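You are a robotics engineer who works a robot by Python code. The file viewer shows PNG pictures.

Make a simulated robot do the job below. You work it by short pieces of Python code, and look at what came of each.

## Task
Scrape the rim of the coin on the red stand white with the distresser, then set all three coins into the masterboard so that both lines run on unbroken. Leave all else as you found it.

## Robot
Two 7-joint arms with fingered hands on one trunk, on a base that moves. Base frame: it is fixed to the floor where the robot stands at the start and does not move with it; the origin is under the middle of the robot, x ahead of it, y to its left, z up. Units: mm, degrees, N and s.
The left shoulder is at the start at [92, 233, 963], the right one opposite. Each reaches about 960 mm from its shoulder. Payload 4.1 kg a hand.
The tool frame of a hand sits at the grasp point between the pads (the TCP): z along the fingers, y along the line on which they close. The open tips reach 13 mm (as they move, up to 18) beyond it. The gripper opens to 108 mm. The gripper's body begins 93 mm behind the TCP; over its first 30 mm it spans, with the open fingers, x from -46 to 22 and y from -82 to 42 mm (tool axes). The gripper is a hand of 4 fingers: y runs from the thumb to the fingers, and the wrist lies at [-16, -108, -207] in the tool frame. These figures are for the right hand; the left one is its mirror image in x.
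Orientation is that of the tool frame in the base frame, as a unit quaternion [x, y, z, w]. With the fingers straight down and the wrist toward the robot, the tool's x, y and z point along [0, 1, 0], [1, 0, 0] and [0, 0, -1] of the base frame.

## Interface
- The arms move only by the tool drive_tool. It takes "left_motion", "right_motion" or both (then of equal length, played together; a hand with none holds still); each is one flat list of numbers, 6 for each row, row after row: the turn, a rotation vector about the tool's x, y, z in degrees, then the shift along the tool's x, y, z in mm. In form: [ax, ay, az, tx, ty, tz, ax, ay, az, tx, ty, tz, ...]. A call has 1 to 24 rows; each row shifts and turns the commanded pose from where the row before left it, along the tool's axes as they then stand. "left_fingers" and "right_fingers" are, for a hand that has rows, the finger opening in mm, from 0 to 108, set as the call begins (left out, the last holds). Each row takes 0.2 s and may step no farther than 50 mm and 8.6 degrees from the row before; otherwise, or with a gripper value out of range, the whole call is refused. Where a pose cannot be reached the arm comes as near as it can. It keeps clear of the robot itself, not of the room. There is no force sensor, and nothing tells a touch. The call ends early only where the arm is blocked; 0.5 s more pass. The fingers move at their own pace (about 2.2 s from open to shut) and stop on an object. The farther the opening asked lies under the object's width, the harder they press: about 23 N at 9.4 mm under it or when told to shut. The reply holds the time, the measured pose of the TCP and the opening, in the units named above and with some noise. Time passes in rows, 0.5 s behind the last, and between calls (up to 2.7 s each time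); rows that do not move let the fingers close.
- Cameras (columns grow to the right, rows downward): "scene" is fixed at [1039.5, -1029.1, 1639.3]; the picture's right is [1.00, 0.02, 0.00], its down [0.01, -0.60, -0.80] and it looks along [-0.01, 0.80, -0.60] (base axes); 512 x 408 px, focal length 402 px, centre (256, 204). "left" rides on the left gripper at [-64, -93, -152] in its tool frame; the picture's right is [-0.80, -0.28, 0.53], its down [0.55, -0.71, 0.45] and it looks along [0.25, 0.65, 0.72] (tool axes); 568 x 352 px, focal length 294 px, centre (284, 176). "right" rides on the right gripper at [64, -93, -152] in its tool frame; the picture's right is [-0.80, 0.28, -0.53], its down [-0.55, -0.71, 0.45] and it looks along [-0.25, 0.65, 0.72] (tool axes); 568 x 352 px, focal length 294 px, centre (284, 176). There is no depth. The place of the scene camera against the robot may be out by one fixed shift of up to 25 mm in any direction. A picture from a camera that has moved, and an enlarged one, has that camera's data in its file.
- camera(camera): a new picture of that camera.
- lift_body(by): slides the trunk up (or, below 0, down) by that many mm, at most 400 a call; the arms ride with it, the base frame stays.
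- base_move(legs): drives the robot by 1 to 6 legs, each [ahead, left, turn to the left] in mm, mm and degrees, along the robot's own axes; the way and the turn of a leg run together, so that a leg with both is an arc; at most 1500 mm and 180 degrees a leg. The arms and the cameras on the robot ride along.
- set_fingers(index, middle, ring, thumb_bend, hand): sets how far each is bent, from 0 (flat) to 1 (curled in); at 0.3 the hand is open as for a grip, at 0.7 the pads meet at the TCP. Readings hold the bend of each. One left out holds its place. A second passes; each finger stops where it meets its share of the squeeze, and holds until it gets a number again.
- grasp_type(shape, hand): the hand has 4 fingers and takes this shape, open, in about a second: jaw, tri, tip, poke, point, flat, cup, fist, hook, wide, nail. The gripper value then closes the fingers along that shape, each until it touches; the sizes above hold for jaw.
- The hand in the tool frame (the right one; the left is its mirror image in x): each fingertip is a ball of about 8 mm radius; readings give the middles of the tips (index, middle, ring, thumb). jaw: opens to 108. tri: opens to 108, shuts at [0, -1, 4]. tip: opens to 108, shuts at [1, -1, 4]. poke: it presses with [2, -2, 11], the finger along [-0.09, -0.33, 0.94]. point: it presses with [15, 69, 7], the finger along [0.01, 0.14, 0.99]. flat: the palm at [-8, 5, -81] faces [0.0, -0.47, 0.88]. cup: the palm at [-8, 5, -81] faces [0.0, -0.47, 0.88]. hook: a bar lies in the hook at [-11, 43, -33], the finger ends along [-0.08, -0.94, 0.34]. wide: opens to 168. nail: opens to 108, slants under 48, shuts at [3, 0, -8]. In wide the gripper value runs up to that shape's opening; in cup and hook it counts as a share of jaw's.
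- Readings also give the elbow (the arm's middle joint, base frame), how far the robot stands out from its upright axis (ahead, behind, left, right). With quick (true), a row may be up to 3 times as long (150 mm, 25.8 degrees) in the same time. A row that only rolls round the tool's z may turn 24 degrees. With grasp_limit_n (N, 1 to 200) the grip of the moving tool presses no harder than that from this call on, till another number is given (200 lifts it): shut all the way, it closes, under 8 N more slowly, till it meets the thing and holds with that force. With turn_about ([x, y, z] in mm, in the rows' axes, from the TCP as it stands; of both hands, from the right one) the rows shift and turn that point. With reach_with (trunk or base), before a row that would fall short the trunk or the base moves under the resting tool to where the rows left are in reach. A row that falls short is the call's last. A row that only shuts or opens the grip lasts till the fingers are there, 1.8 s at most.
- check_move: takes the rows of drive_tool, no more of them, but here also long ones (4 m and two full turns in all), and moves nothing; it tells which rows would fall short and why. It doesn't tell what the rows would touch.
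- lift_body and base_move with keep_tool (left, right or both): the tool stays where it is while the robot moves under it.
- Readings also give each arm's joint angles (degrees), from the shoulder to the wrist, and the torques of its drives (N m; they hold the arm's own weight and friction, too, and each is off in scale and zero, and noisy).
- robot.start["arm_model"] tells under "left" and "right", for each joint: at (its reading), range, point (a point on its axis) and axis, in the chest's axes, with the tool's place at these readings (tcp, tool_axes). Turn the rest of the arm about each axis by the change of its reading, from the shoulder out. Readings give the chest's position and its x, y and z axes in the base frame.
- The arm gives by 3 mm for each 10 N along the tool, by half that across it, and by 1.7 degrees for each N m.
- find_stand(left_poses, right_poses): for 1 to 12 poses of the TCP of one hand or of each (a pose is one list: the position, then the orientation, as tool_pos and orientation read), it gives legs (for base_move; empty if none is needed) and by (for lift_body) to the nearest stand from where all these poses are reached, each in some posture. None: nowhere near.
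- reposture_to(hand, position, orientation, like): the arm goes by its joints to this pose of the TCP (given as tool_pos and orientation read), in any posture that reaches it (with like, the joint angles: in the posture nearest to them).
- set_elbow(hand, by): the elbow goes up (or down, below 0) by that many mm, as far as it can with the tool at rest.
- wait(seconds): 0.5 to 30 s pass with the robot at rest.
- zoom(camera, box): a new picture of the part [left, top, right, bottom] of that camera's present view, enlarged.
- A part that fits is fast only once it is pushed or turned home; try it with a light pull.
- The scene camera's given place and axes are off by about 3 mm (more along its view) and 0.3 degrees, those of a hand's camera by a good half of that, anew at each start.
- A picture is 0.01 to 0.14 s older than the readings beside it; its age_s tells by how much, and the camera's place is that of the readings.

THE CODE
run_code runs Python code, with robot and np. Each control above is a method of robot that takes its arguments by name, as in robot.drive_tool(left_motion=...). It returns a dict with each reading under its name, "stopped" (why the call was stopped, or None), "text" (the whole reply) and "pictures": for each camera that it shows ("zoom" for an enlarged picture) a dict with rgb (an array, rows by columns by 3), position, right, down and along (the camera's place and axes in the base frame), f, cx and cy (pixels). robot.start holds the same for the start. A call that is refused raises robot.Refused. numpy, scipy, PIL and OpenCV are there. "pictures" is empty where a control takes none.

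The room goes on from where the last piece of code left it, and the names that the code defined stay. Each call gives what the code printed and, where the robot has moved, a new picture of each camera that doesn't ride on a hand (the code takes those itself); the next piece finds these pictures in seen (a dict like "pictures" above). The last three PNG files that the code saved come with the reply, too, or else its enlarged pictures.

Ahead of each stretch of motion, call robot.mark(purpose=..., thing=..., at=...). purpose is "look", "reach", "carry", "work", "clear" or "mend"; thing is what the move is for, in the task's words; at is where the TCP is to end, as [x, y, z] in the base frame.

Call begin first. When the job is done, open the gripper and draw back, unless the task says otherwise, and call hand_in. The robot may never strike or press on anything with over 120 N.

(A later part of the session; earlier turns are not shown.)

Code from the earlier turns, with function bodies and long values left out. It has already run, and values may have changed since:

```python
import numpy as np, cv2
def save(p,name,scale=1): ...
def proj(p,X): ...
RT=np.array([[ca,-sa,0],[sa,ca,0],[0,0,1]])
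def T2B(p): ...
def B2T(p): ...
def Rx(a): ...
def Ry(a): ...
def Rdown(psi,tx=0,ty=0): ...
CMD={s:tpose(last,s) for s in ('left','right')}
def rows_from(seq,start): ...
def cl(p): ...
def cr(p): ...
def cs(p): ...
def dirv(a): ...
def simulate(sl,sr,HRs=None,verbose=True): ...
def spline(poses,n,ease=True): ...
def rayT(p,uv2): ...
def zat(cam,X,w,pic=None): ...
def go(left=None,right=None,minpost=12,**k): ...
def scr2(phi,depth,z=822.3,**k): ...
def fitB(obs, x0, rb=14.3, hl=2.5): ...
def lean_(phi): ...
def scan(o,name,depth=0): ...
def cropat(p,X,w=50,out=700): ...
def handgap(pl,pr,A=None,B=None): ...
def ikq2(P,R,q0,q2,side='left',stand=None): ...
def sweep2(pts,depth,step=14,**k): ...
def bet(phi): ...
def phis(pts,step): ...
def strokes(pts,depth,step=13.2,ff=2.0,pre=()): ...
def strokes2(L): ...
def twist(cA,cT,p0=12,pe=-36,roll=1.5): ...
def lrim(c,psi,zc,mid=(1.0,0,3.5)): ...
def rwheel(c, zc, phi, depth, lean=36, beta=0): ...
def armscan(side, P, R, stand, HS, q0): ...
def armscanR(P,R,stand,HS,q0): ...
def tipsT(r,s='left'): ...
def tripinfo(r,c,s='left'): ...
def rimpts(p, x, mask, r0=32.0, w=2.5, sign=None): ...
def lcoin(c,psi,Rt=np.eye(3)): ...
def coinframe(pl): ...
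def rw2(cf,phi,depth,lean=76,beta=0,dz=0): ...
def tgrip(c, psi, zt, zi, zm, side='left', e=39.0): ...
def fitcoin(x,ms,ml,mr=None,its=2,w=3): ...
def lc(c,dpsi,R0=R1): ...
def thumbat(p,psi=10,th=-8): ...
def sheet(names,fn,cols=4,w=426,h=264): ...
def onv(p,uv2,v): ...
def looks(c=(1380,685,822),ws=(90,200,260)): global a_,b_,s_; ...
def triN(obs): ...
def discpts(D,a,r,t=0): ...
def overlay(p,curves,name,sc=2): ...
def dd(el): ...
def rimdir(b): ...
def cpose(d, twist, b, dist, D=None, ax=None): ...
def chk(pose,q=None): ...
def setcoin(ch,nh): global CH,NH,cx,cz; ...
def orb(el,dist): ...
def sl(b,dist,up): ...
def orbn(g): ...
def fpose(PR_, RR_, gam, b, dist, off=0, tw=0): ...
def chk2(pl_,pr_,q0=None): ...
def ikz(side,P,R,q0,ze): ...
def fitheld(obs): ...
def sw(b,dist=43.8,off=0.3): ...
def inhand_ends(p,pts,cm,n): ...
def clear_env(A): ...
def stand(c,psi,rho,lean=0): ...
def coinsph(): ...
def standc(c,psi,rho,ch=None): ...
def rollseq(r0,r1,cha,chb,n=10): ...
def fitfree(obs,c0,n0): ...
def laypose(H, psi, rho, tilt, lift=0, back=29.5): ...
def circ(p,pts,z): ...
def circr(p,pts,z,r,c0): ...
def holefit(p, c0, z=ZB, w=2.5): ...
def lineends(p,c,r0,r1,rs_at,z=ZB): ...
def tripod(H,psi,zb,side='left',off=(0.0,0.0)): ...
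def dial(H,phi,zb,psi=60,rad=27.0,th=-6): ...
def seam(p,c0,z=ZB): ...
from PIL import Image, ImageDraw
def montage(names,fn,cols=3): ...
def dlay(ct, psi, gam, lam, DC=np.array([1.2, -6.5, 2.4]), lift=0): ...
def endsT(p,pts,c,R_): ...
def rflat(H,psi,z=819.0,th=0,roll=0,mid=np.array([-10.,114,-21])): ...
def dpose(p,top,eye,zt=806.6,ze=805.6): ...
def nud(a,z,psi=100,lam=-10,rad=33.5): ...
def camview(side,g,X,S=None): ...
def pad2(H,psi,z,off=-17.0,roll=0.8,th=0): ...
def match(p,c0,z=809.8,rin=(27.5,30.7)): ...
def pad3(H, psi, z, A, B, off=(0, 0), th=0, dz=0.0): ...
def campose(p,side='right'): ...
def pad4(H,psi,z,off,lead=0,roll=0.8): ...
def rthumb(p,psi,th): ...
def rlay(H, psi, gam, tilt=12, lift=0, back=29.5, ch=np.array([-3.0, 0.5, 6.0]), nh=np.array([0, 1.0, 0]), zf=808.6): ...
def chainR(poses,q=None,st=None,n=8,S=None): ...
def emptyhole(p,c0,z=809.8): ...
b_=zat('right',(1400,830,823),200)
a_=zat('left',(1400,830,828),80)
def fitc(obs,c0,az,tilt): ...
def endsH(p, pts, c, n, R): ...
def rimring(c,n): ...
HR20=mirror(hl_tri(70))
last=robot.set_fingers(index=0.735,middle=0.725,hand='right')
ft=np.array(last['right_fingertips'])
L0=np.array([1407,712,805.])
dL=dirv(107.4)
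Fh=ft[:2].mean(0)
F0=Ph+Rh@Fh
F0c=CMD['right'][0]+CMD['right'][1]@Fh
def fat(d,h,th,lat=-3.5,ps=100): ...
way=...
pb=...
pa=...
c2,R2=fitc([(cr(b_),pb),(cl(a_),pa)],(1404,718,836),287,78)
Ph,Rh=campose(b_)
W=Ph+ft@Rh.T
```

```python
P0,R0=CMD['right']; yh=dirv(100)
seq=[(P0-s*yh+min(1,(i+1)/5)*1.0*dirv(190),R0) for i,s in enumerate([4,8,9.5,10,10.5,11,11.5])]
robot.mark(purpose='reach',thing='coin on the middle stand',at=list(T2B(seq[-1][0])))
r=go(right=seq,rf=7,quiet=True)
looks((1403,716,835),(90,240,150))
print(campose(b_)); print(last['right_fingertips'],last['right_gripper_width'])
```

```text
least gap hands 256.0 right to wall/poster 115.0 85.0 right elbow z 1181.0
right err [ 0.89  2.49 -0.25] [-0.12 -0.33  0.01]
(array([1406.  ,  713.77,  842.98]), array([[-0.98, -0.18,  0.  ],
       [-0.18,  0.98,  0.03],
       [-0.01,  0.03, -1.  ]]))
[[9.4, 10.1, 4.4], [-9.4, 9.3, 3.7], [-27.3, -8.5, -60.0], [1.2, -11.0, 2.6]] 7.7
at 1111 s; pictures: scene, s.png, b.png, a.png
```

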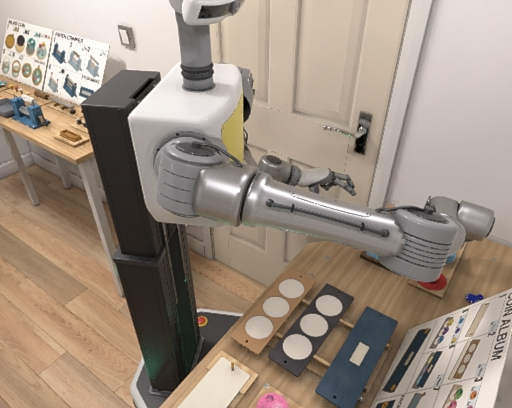

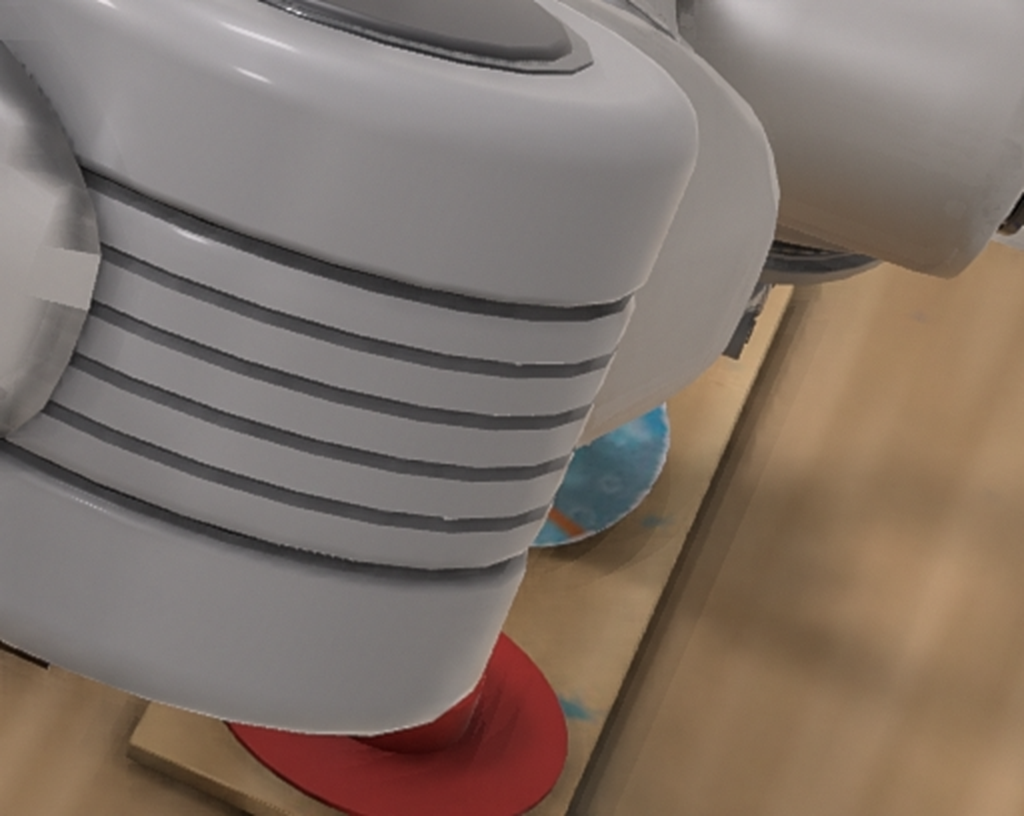

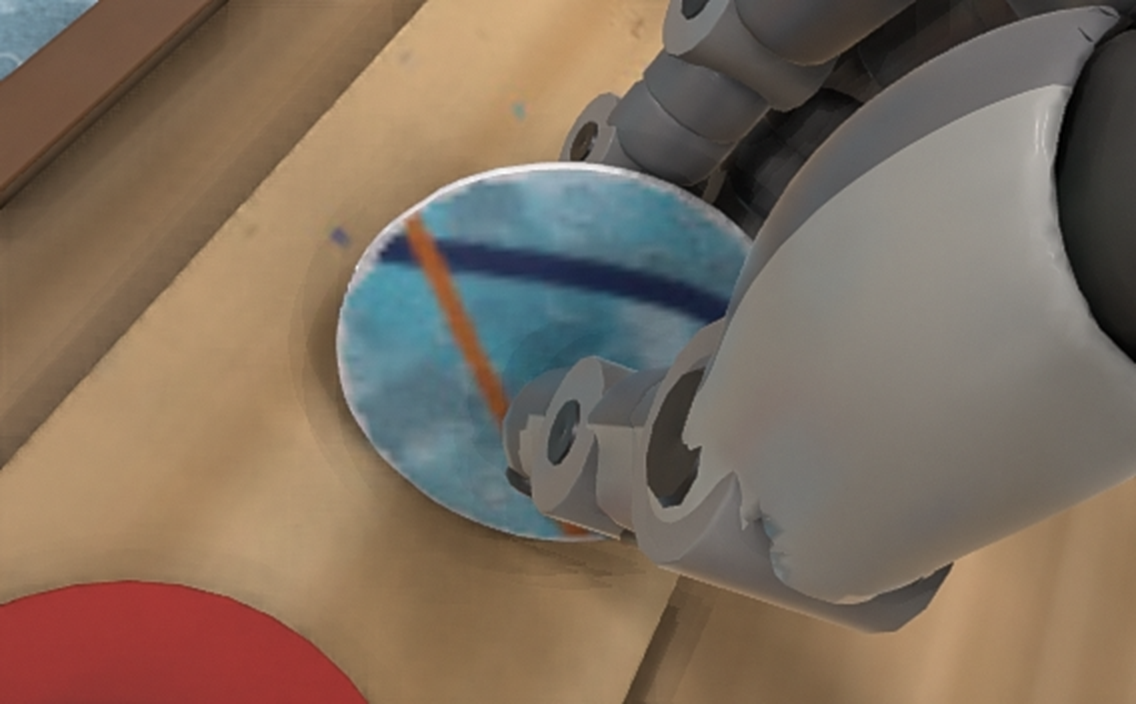

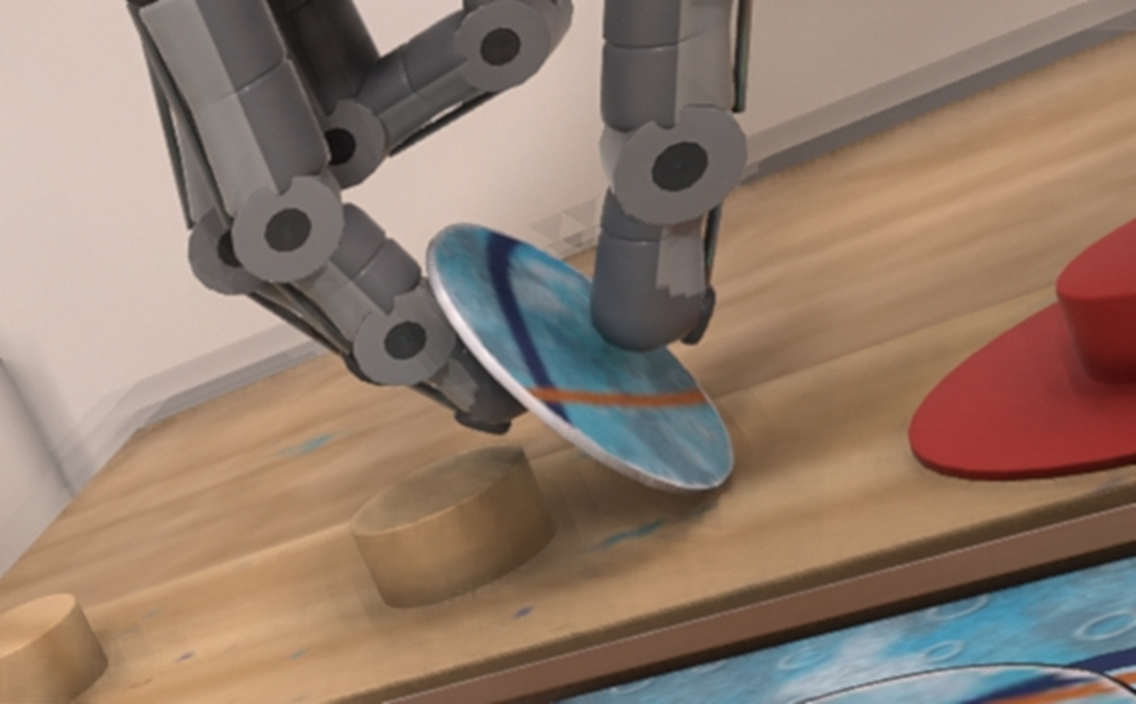

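```python
pb=[(750,241),(700,203),(630,175),(560,168),(490,177),(420,208),(370,258),(345,305),(339,355),(352,410),(385,460),(440,505),(500,531),(560,541)]
pa=[(460,224),(500,232),(545,252),(585,278),(690,378),(720,420),(733,460),(722,484),(690,488),(640,470),(580,434),(520,384),(470,325),(436,265)]
c2,R2=fitc([(cr(b_),pb),(cl(a_),pa)],(1404,716,834),282,62)
Ph,Rh=campose(b_); ft=np.array(last['right_fingertips']); print('in hand',Rh.T@(c2-Ph),Rh.T@R2[:,2]); W=Ph+ft@Rh.T; print((W-c2)@R2[:,2])
```

```text
centre [1404.05  714.77  834.17] normal [ 0.15 -0.9   0.41] tilt 65.7 res 0.43 low [1406.2   701.77  805.01] high [1401.9   727.77  863.33]
falls toward 279.6
in hand [1.82 1.05 8.83] [ 0.01 -0.9  -0.44]
[-6.13 -5.22 38.68 13.56]
at 1111 s; pictures: none, as the robot has not moved
```

```python
P0,R0=CMD['right']
seq=[(P0-s*yh+[0,0,h],R0) for s,h in [(2,0.7),(4,2),(5,3.5),(5.5,5.5),(5.5,9),(5.5,16),(6,25)]]
robot.mark(purpose='carry',thing='coin on the middle stand',at=list(T2B(seq[-1][0])))
r=go(right=seq,rf=0,quiet=True)
looks((1407,708,860),(90,260,150))
print(campose(b_)); print(last['right_fingertips'],last['right_gripper_width'])
```

```text
least gap hands 256.0 right to wall/poster 114.0 83.0 right elbow z 1183.0
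right err [2.25 1.91 0.25] [-0.08 -0.44 -0.1 ]
(array([1407.14,  707.25,  867.13]), array([[-0.98, -0.17,  0.  ],
       [-0.17,  0.98,  0.03],
       [-0.01,  0.03, -1.  ]]))
[[5.6, 8.1, 4.0], [-12.3, 4.1, 2.2], [-26.3, -6.2, -68.8], [1.9, -4.3, 2.0]] 0.1
at 1113 s; pictures: scene, s.png, b.png, a.png
```

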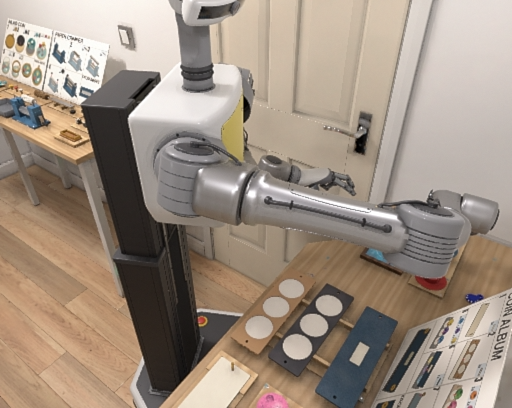

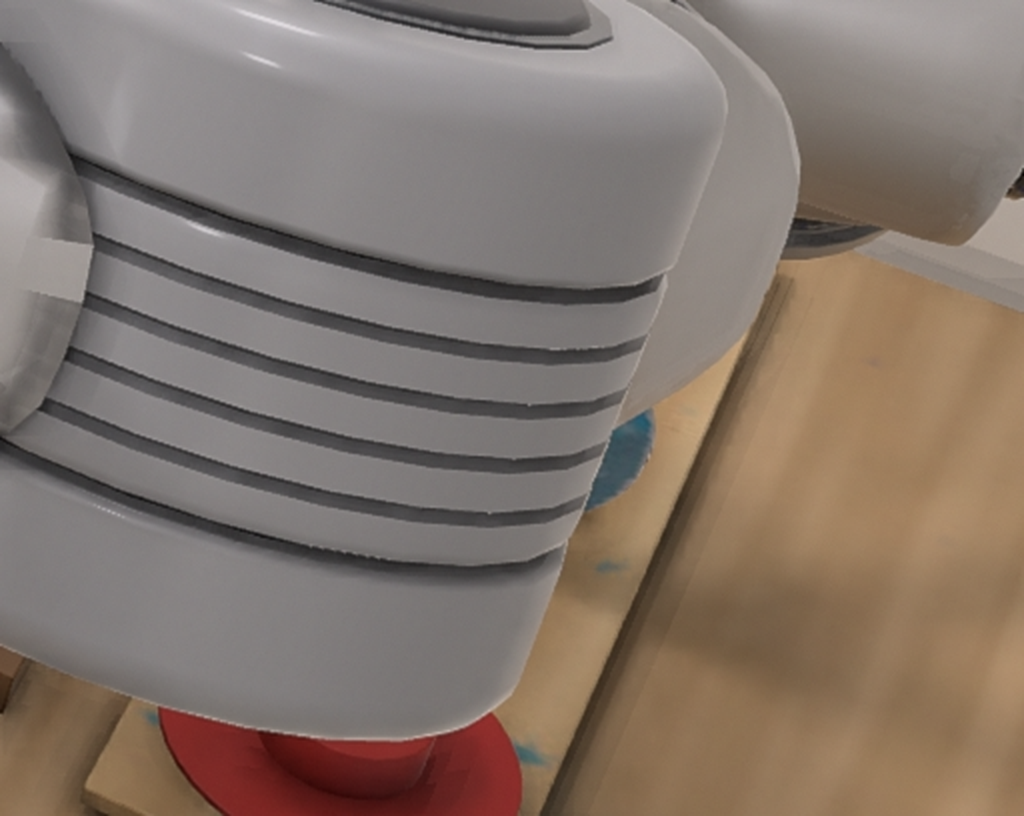

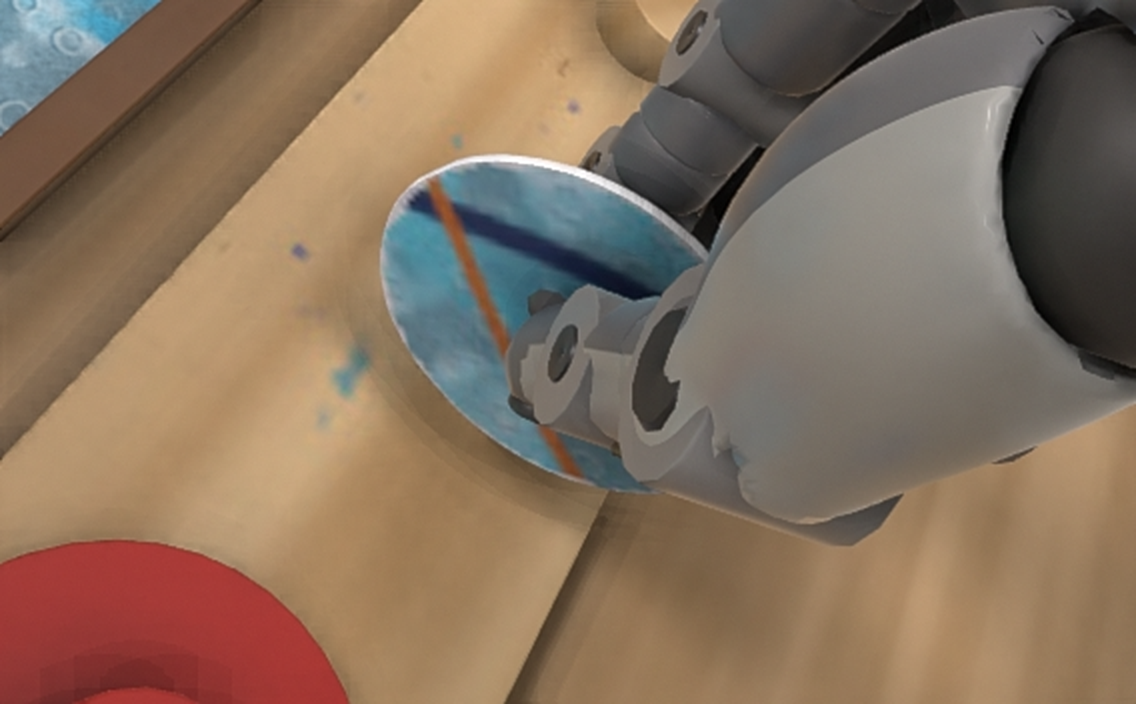

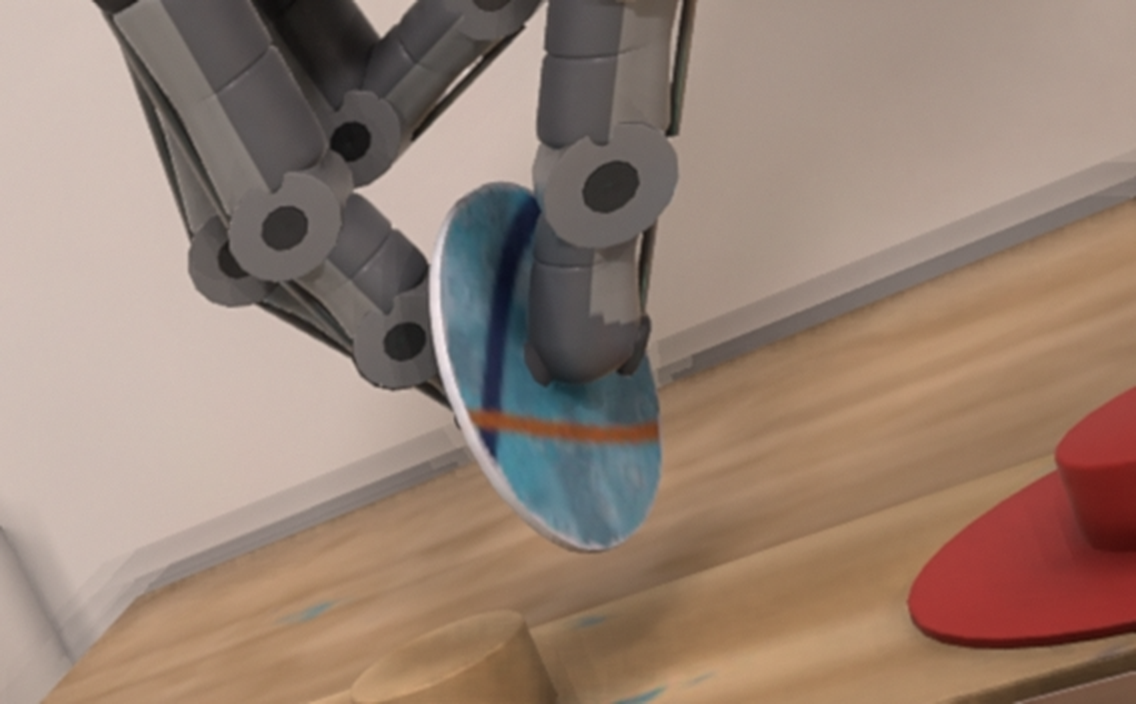

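```python
pb=[(700,260),(660,220),(600,184),(540,165),(490,162),(445,171),(410,194),(388,232),(383,275),(395,322),(425,375),(470,424),(530,464),(590,486),(640,493)]
pa=[(500,183),(470,194),(448,225),(440,280),(446,345),(466,410),(500,475),(545,525),(590,548),(625,539),(650,500),(660,440),(656,385)]
c2,R2=fitc([(cr(b_),pb),(cl(a_),pa)],(1406,708,860),268,80)
Ph,Rh=campose(b_); ft=np.array(last['right_fingertips']); CH=Rh.T@(c2-Ph); NH=-Rh.T@R2[:,2]; print('in hand',CH,NH); W=Ph+ft@Rh.T; print((W-c2)@R2[:,2])
print(endsH(cr(b_),[(432,178),(577,480),(408,199)],c2,R2[:,2],Rh))
print(endsH(cl(a_),[(470,418),(659,433),(492,458),(535,200)],c2,R2[:,2],Rh))
```

```text
centre [1405.39  710.01  859.69] normal [-0.06 -1.    0.08] tilt 85.6 res 2.02 low [1405.17  707.59  827.78] high [1405.61  712.43  891.6 ]
falls toward 266.4
in hand [1.32 2.8  7.52] [-0.23  0.97  0.11]
[-3.74 -3.89 10.37  7.58]
[(81.1, 31.8), (220.9, 32.6), (94.0, 31.6)]
[(80.2, 32.4), (222.1, 30.0), (93.4, 31.8), (320.6, 30.2)]
at 1113 s; pictures: none, as the robot has not moved
```

```python
b_=zat('right',c2,150); a_=zat('left',c2,130)
def drawcoin(p,c,R_,name,r=32.0):
    im=Image.fromarray(p['rgb']).resize((p['rgb'].shape[1]*2,p['rgb'].shape[0]*2),Image.LANCZOS); d=ImageDraw.Draw(im)
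    th=np.radians(np.arange(0,360,6)); X=c+(r*np.c_[np.cos(th),np.sin(th),0*th])@R_.T
    for uv in proj(p,X@RT.T)*2: d.ellipse([uv[0]-1.5,uv[1]-1.5,uv[0]+1.5,uv[1]+1.5],fill='red')
    im.save(name)
drawcoin(cr(b_),c2,R2,'b.png'); drawcoin(cl(a_),c2,R2,'a.png')
print(robot.camera(camera='right')['right_fingertips'] if False else '')
```

```text
at 1113 s; pictures: b.png, a.png
```

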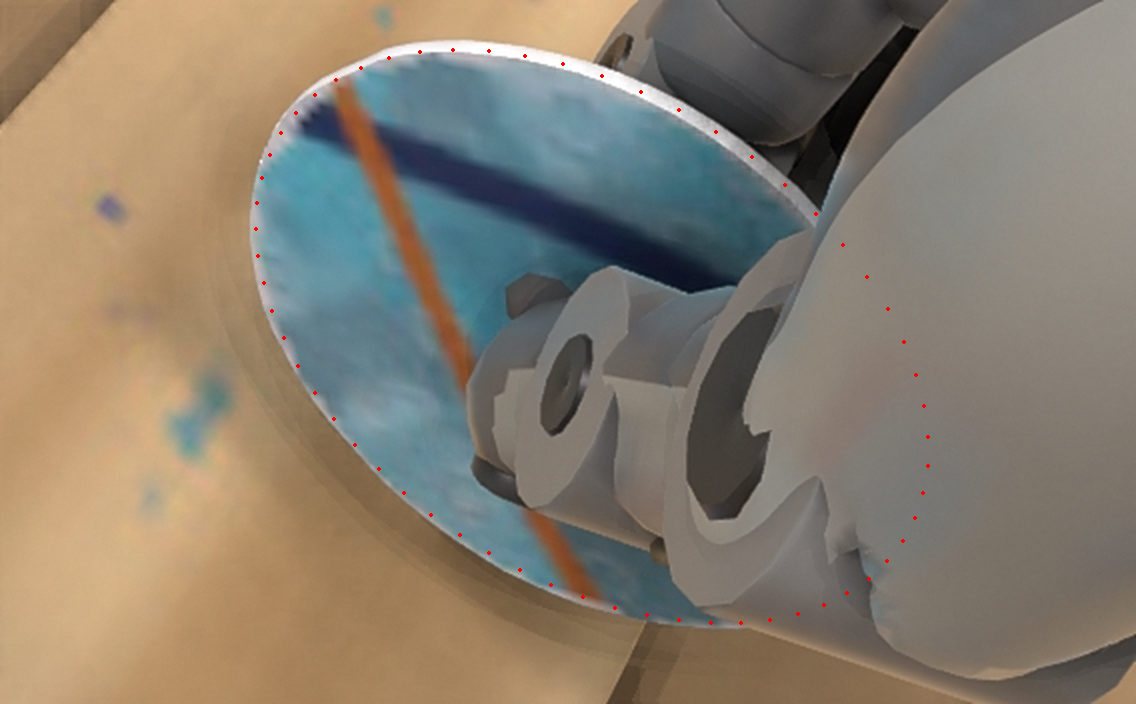

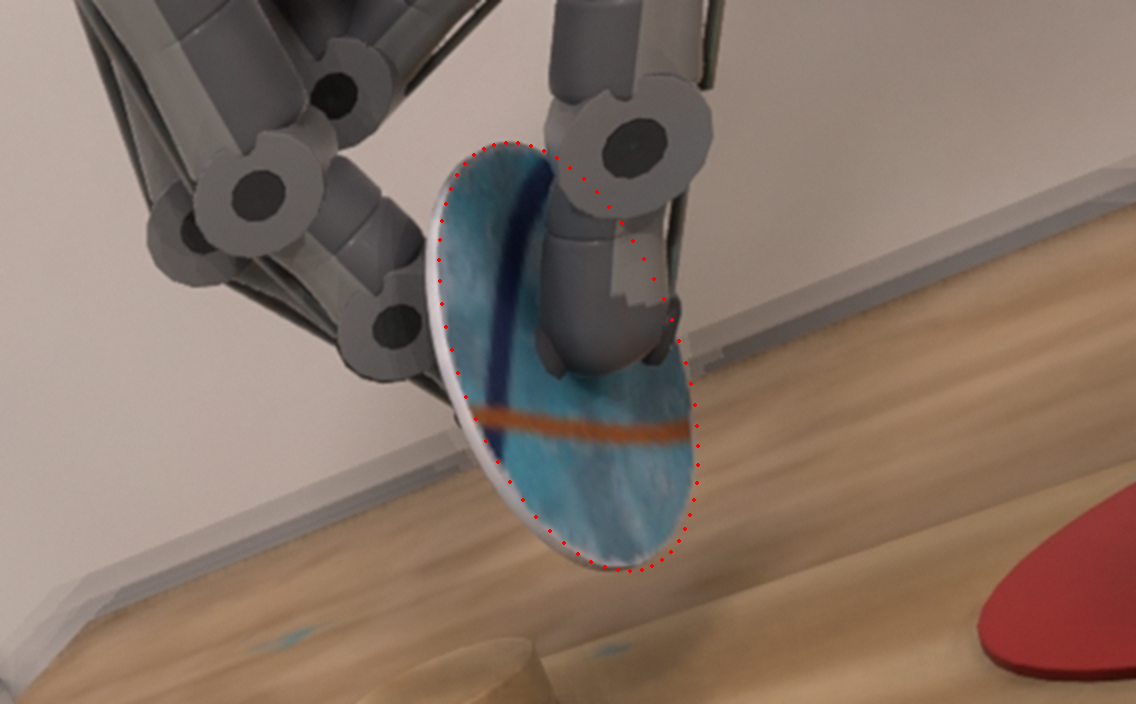

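```python
pb=[(810,226),(760,177),(700,130),(620,88),(540,64),(470,54),(410,55),(345,76),(300,106),(270,148),(254,200),(256,265),(280,338),(325,412),(390,488),(470,552),(560,597),(650,621),(730,627)]
pa=[(510,142),(475,152),(448,188),(439,250),(443,320),(462,390),(496,462),(545,528),(610,565),(650,559),(680,520),(693,460),(688,385)]
c2,R2=fitc([(cr(b_),pb),(cl(a_),pa)],c2,268,84)
Ph,Rh=campose(b_); CH=Rh.T@(c2-Ph); NH=-Rh.T@R2[:,2]; print('in hand',CH,NH)
n=R2[:,2]
def onface(p,uv):
    o=B2T(p['position']); d=rayT(p,uv); return o+d*((c2-o)@n)/(d@n)
print(endsH(cr(b_),[(341,80),(589,600),(300,118)],c2,n,Rh))
print(endsH(cl(a_),[(470,413),(690,432),(500,463)],c2,n,Rh))
# the same from the right camera only
c2r,R2r=fitc([(cr(b_),pb)],c2,268,84); print(Rh.T@(c2r-Ph),-Rh.T@R2r[:,2],endsH(cr(b_),[(341,80),(589,600),(300,118)],c2r,R2r[:,2],Rh))
drawcoin(cr(b_),c2,R2,'b.png'); drawcoin(cl(a_),c2,R2,'a.png')
```

```text
centre [1405.19  709.8   859.82] normal [-0.07 -1.    0.07] tilt 86.1 res 1.37 low [1405.11  707.6   827.89] high [1405.28  712.    891.74]
falls toward 266.1
in hand [1.54 2.63 7.38] [-0.24  0.97  0.1 ]
[(80.6, 31.6), (220.9, 32.1), (93.9, 31.3)]
[(79.6, 32.8), (221.9, 29.8), (94.3, 31.6)]
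centre [1405.44  710.64  857.64] normal [-0.08 -0.99  0.08] tilt 85.5 res 0.22 low [1405.19  708.14  825.74] high [1405.69  713.14  889.54]
falls toward 265.3
[1.18 3.35 9.59] [-0.25  0.96  0.11] [(80.1, 31.8), (222.8, 31.1), (93.3, 31.3)]
at 1113 s; pictures: b.png, a.png
```

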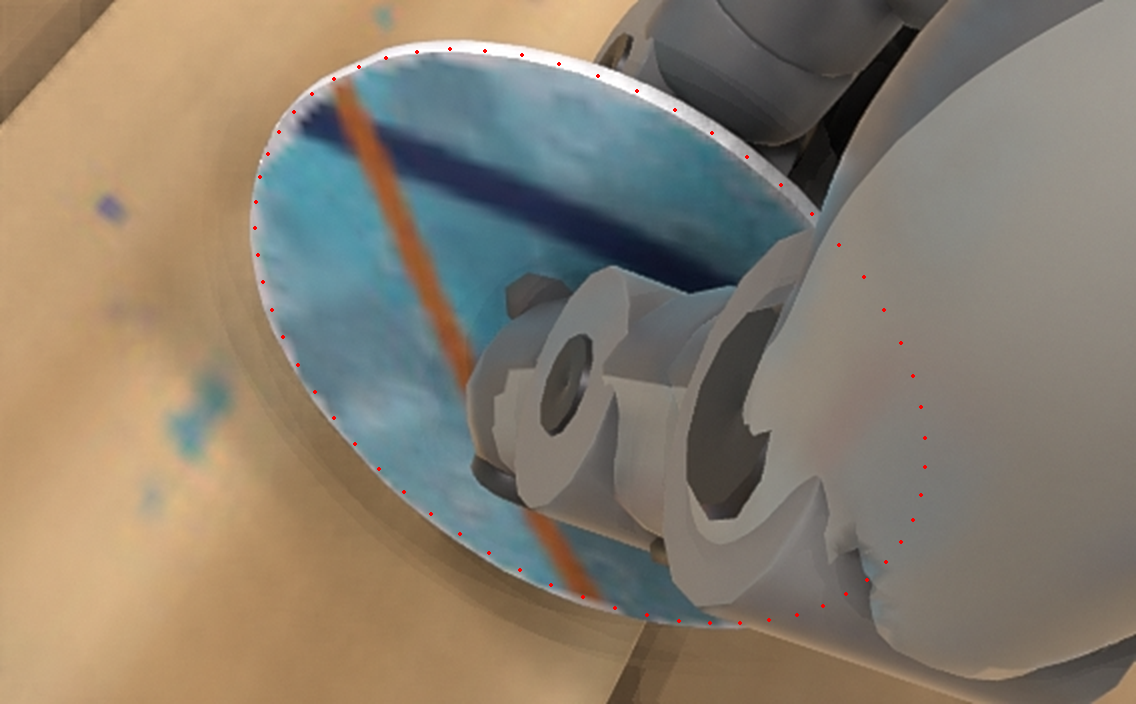

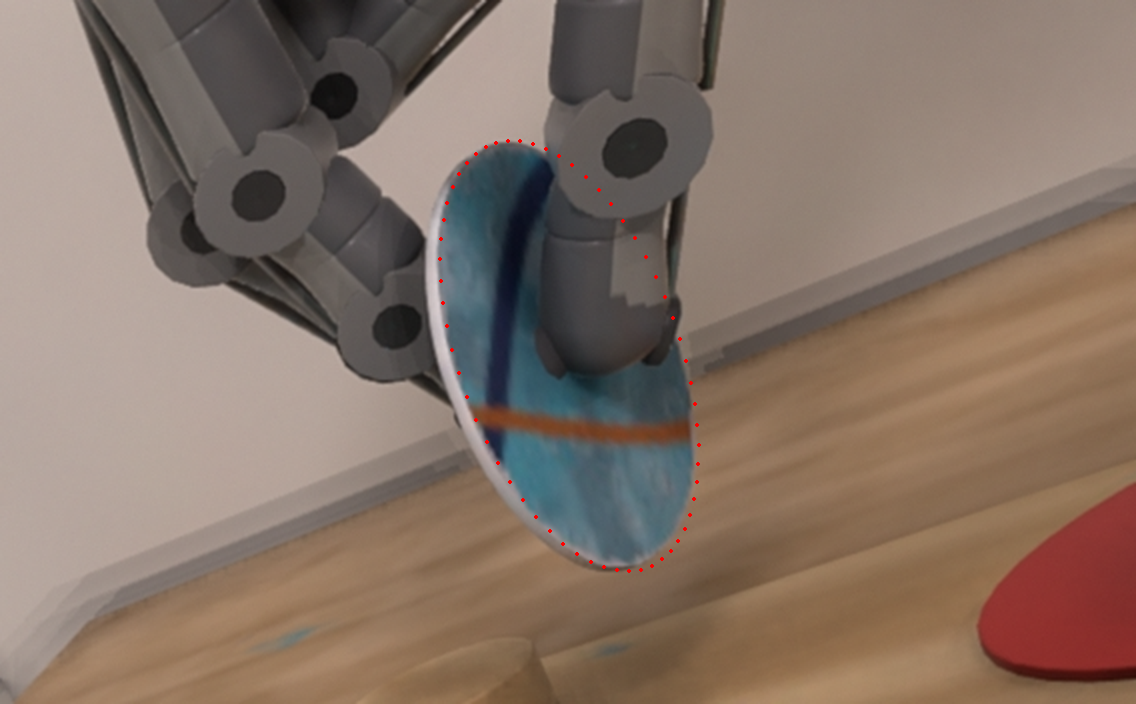

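```python
CH=np.array([1.4,2.9,8.0]); NH=np.array([-0.245,0.965,0.10]); NH/=np.linalg.norm(NH)
H1=np.array([1270.4,816.3])
def coin_in(Pw,Rw,ch=None,nh=None,ends=(80.3,222.3,93.8)):
    ch=CH if ch is None else ch; nh=NH if nh is None else nh
    c=Pw+Rw@ch; n=-Rw@nh
    uph=-Rw[:,2]; uph-=n*(uph@n); uph/=np.linalg.norm(uph); lfh=np.cross(n,uph)
    up=np.array([0,0,1.]); up=up-n*(up@n); up/=np.linalg.norm(up); lf=np.cross(n,up)
    E=[np.cos(np.radians(e))*uph+np.sin(np.radians(e))*lfh for e in ends]
    return c,n,c-32*up,[round(float(np.degrees(np.arctan2(e@lf,e@up))%360),1) for e in E]
def rlay2(H,psi,th=6.3,lift=0,back=29.5,lat=0,zf=808.6,roll=0):
    R_=Rdown(psi)@Rx(th)@Ry(roll); c,n,L,E=coin_in(np.zeros(3),R_)
    return np.r_[np.array(H)[:2],zf+lift]-back*dirv(psi)+lat*dirv(psi+90)-L,R_
print(rlay(H1,5,0,ch=CH,nh=[0,0.995,0.10]))
p=rlay2(H1,5); print(p); print(coin_in(*p))
bo=np.array([83.3,228.6,97.2]); print('psi',bo-np.array(coin_in(*p)[3]))
```

```text
(array([1245.78,  812.74,  848.27]), array([[-0.09,  0.99, -0.11],
       [ 1.  ,  0.09, -0.01],
       [ 0.  , -0.11, -0.99]]))
(array([1245.61,  811.08,  848.19]), array([[-0.09,  0.99, -0.11],
       [ 1.  ,  0.09, -0.01],
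       [ 0.  , -0.11, -0.99]]))
(array([1247.49,  812.65,  839.92]), array([-0.97,  0.16,  0.21]), array([1241.01,  813.73,  808.6 ]), [81.9, 223.9, 95.4])
psi [1.4 4.7 1.8]
at 1113 s; pictures: none, as the robot has not moved
```

```python
PSI=2.0
over=rlay2(H1,PSI,lift=12)
mid=(np.array([1320,765,882.]),Rdown(48)@Rx(2))
seq=spline([CMD['right'],mid,(over[0]+[4,-3,8],over[1]),over],19)
o=simulate([CMD['left']],seq,HR20)
rows=rows_from(seq,CMD['right']); A=np.array(rows).reshape(-1,6); print(np.linalg.norm(A[:,:3],axis=1).round(1),np.linalg.norm(A[:,3:],axis=1).round(1))
print(robot.check_move(right_motion=rows)['text'][:600])
print([round(float(coin_in(*p)[2][2]),1) for p in seq])
```

```text
hands, Lwall, Lposter, Rwall, Rposter, eL, eR, Lelbow v,z, Relbow z, q6L, q6R
[[ 254  104  415  125  101    0    0  755  950 1206  -77  -27]
 [ 248  104  415  138  109    0    0  755  950 1202  -77  -28]
 [ 232  104  415  137  118    0    0  755  950 1193  -77  -31]
 [ 214  104  415  130  127    0    0  755  950 1183  -77  -35]
 [ 195  104  415  124  137    0    0  755  950 1173  -77  -39]
 [ 176  104  415  117  147    0    0  755  950 1165  -77  -45]
 [ 157  104  415  111  154    0    0  755  950 1159  -77  -50]
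 [ 141  104  415  105  157    0    0  755  950 1154  -77  -56]
 [ 128  104  415  100  162    0    0  755  950 1149  -77  -61]
 [ 119  104  415   96  168    0    0  755  950 1146  -77  -67]
 [ 115  104  415   93  176    0    0  755  950 1142  -77  -72]
 [ 116  104  415   91  184    0    0  755  950 1139  -77  -76]
 [ 115  104  415   90  194    0    0  755  950 1135  -77  -80]
 [ 106  104  415   80  204    0    0  755  950 1132  -77  -84]
 [ 100  104  415   65  216    0    0  755  950 1129  -77  -87]
 [  95  104  415   51  227    0    0  755  950 1127  -77  -89]
 [  92  104  415   39  239    0    0  755  950 1126  -77  -91]
 [  88  104  415   28  252    0    0  755  950 1125  -77  -92]
 [  81  104  415   22  259    0    0  755  950 1121  -77  -91]]
[3.  3.8 4.4 5.  5.5 5.9 6.2 6.4 6.5 6.6 6.6 6.5 6.3 6.  5.6 5.1 4.5 3.8 0.9] [ 6.5  8.   9.3 10.3 11.2 11.8 12.3 12.5 12.6 12.6 12.  11.3 10.7 10.3 10.   9.6  9.1  8.2 11.1]
every row is in reach
right fingertips at the last pose, as now bent (base frame): [[1497.0, -34.0, 854.0], [1485.0, -46.0, 857.0], [1474.0, -57.0, 929.0], [1485.0, -30.0, 858.0]]
[829.4, 831.4, 833.5, 835.6, 837.5, 839.2, 840.5, 841.5, 842.0, 842.2, 842.0, 841.4, 840.3, 838.8, 836.8, 834.4, 831.8, 829.3, 820.6]
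at 1113 s; pictures: scene
```

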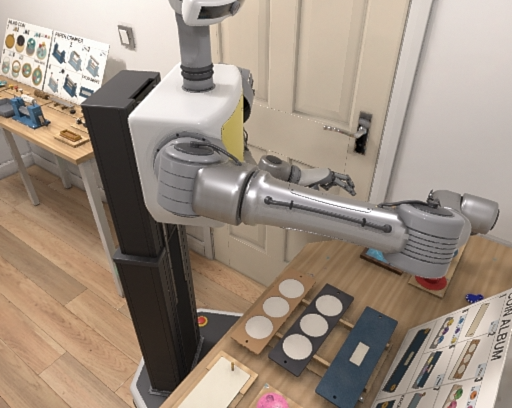

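```python
seq=spline([CMD['right'],(np.array([1318,766,882.]),Rdown(48)@Rx(2)),over],19)
print([round(float(coin_in(*p)[2][2]),1) for p in seq])
robot.mark(purpose='carry',thing='coin from the middle stand',at=list(T2B(rlay2(H1,PSI)[0])))
r=go(right=seq,quiet=True)
looks((1262,815,830),(110,260,260))
print(campose(b_)); print(last['right_fingertips'],last['right_joint angles'])
```

```text
[829.7, 831.8, 834.0, 836.2, 838.0, 839.6, 840.8, 841.6, 842.1, 842.2, 841.7, 840.3, 838.1, 835.3, 832.2, 829.0, 825.9, 823.0, 820.6]
least gap hands 81.0 right to wall/poster 22.0 101.0 right elbow z 1121.0
right err [ 0.35  2.52 -1.79] [-0.02 -0.14 -0.06]
(array([1247.91,  814.8 ,  859.46]), array([[-0.04,  0.99, -0.11],
       [ 1.  ,  0.04, -0.01],
       [-0.  , -0.11, -0.99]]))
[[9.3, 7.0, 4.9], [-9.7, 5.1, 3.5], [-26.3, -4.3, -71.9], [1.9, -4.3, 2.0]] [86.5, -11.8, -94.0, 60.3, 60.6, -84.0, 121.2]
at 1117 s; pictures: scene, s.png, b.png, a.png
```

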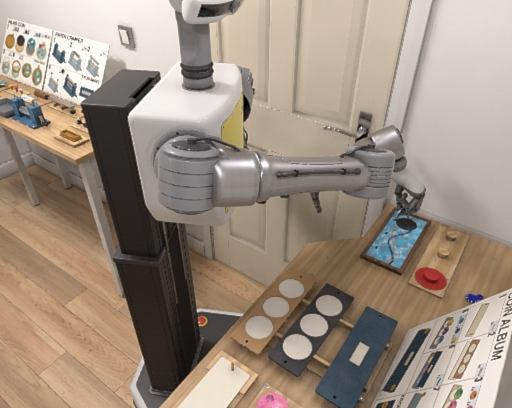

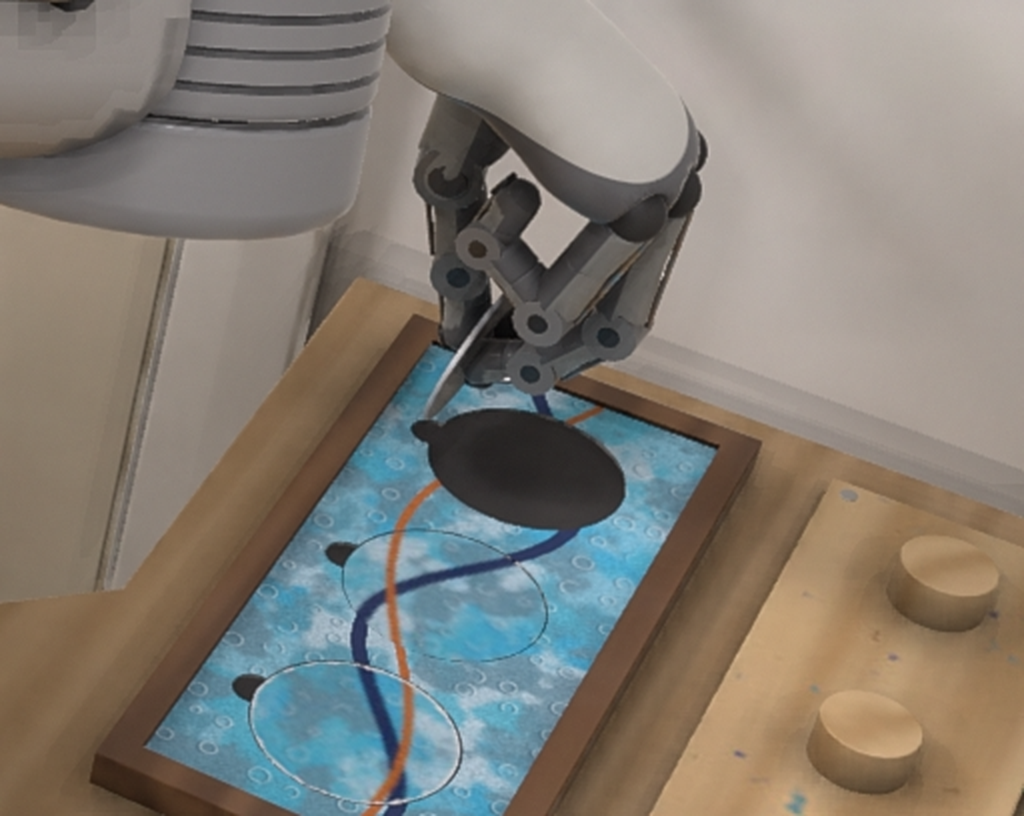

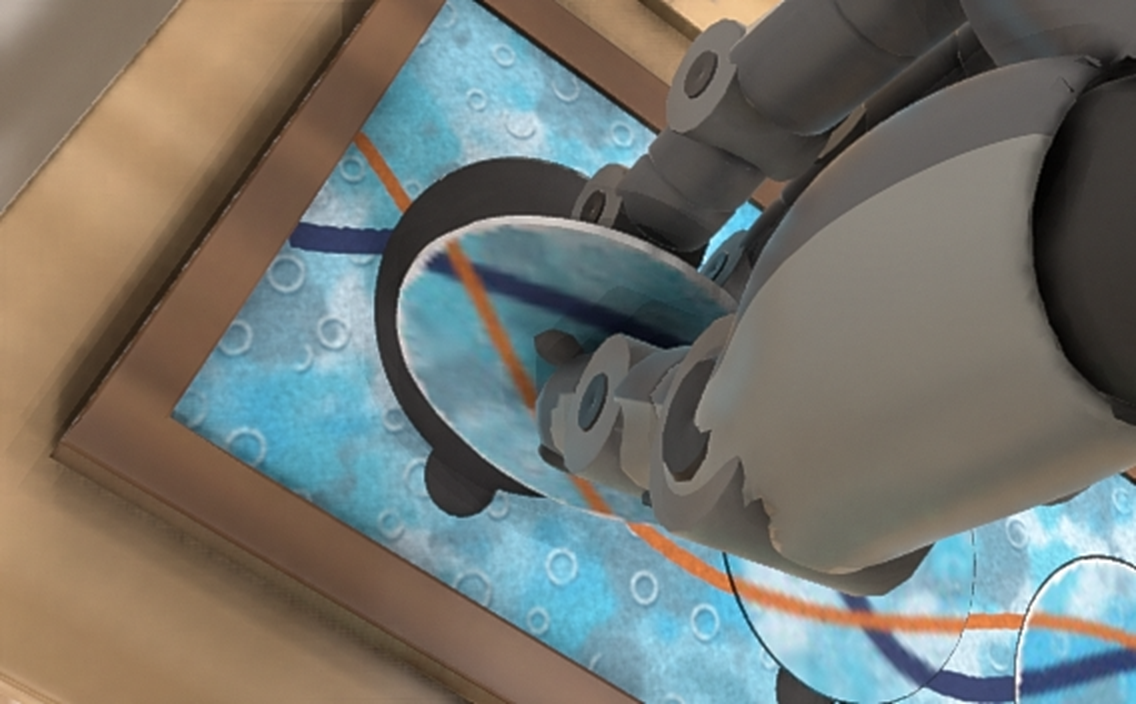

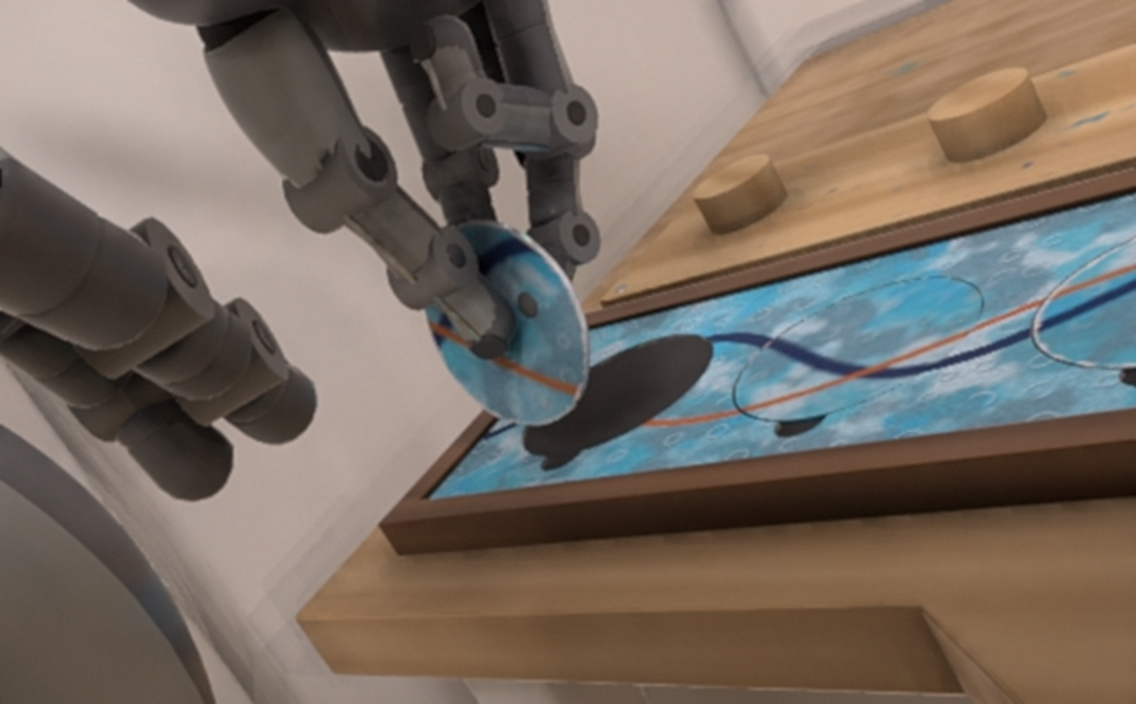

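```python
b_=zat('right',(1258,812,828),160); a_=zat('left',(1255,815,835),120); s_=zat('scene',(1258,815,830),70)
save(s_,'s.png',2); save(b_,'b.png',2); save(a_,'a.png',2)
```

```text
at 1117 s; pictures: s.png, b.png, a.png
```

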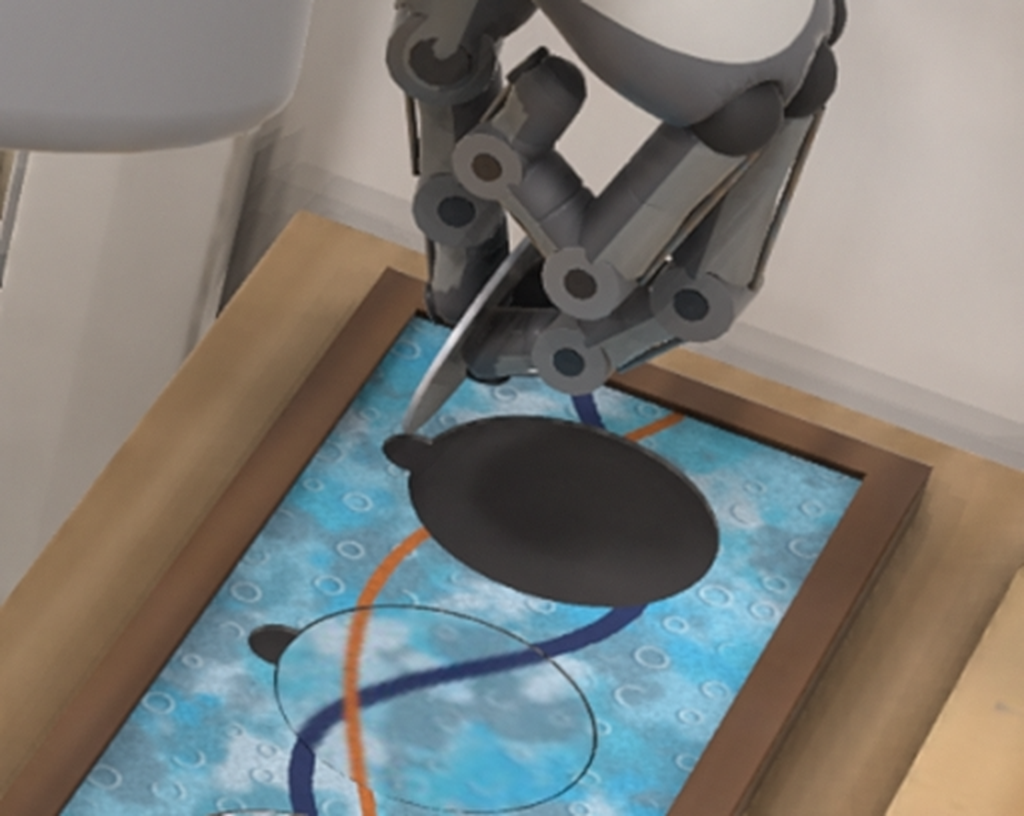

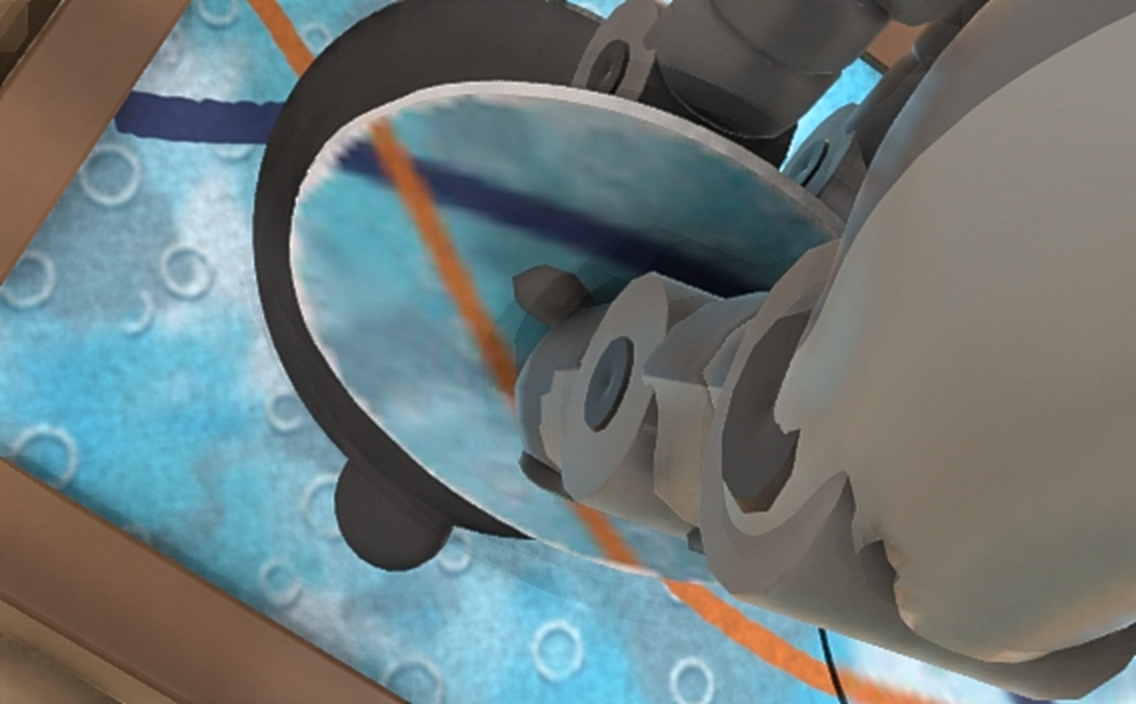

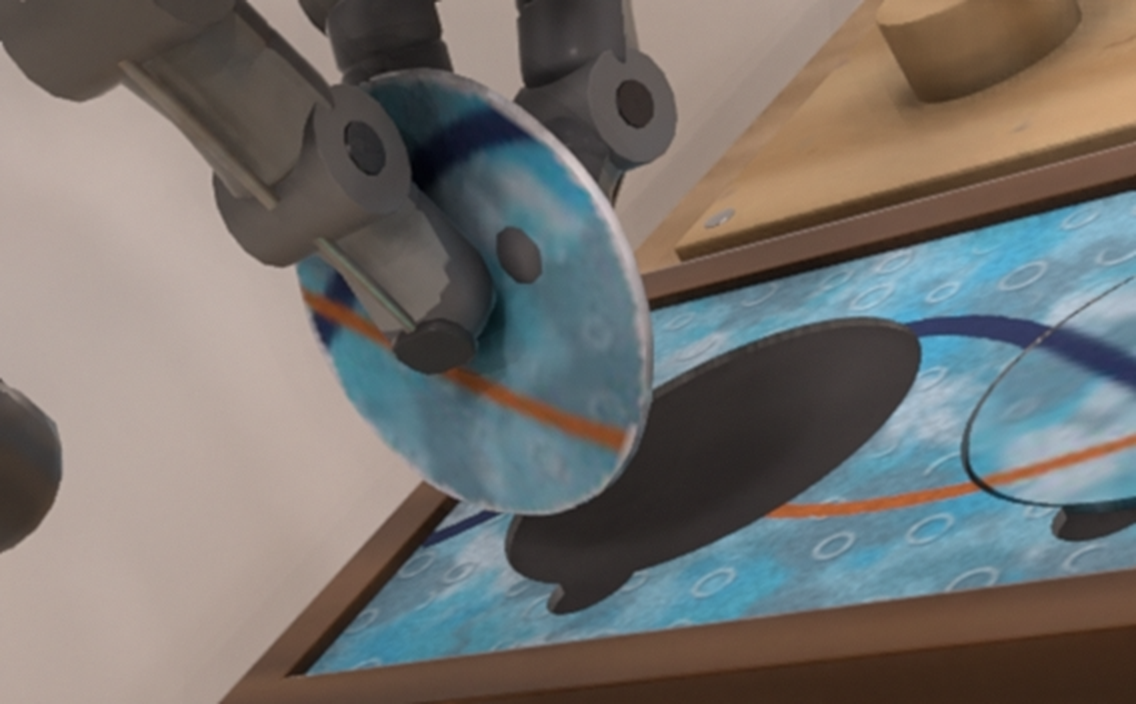

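```python
pb=[(830,232),(770,180),(700,141),(620,111),(540,96),(470,94),(420,103),(370,122),(330,152),(303,195),(293,250),(301,310),(328,372),(375,433),(440,490),(520,535),(600,564),(690,582)]
pa=[(385,75),(430,72),(480,89),(540,135),(590,196),(625,270),(640,345),(638,410),(620,465),(585,500),(540,514),(490,510),(440,485),(390,440),(345,380),(315,320),(299,268)]
c2,R2=fitc([(cr(b_),pb),(cl(a_),pa)],(1248,815,851),176,78); n=R2[:,2]
c2r,R2r=fitc([(cr(b_),pb)],c2,176,78); c2l,R2l=fitc([(cl(a_),pa)],c2,176,78)
Ph,Rh=campose(b_); print('in hand',Rh.T@(c2-Ph),-Rh.T@n)
Rv=np.c_[[1,0,0],[0,1,0],[0,0,-1.]]
print(endsH(cr(b_),[(377,120),(630,570),(335,157)],c2r,R2r[:,2],Rv))
print(endsH(cl(a_),[(304,298),(628,441),(322,335),(525,128)],c2l,R2l[:,2],Rv))
hb=[(410,2),(350,35),(300,82),(268,140),(253,220),(258,300),(285,378),(320,430),(470,529),(525,538),(600,15),(792,140)]
ha=[(680,376),(760,340),(850,319),(900,322),(921,350),(905,400),(860,447),(800,495),(720,540),(660,564),(540,581),(512,565),(506,540)]
hs=[(450,425),(520,415),(600,427),(670,462),(715,515),(715,560),(680,594),(620,606),(540,597),(460,560),(420,520),(409,485)]
print('hole R',circ(cr(b_),hb,809.8),circr(cr(b_),hb,809.8,32.3,H1)); print('hole L',circ(cl(a_),ha,809.8)); print('hole S',circ(cs(s_),hs,809.8))
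```

```text
centre [1247.19  818.82  852.22] normal [-0.97  0.13  0.19] tilt 79.0 res 1.87 low [1241.14  819.66  820.8 ] high [1253.24  817.98  883.63]
falls toward 172.3
centre [1251.55  815.6   845.36] normal [-0.96  0.1   0.24] tilt 75.9 res 0.16 low [1243.8   816.4   814.32] high [1259.31  814.8   876.39]
falls toward 174.0
centre [1249.48  821.84  850.17] normal [-0.97  0.13  0.22] tilt 77.1 res 0.28 low [1242.4   822.76  818.98] high [1256.56  820.91  881.37]
falls toward 172.5
in hand [4.07 0.2  7.25] [-0.17  0.98  0.09]
[(78.8, 31.9), (223.8, 31.5), (92.6, 31.5)]
[(82.4, 33.0), (223.6, 31.6), (92.7, 31.8), (310.2, 31.1)]
hole R (array([1275.9,  813.2,   34.8]), np.float64(4.1)) (array([1275.2,  815.3]), np.float64(8.4))
hole L (array([1269.8,  815.5,   31.7]), np.float64(0.4))
hole S (array([1270.8,  816.6,   32.2]), np.float64(0.6))
at 1117 s; pictures: none, as the robot has not moved
```

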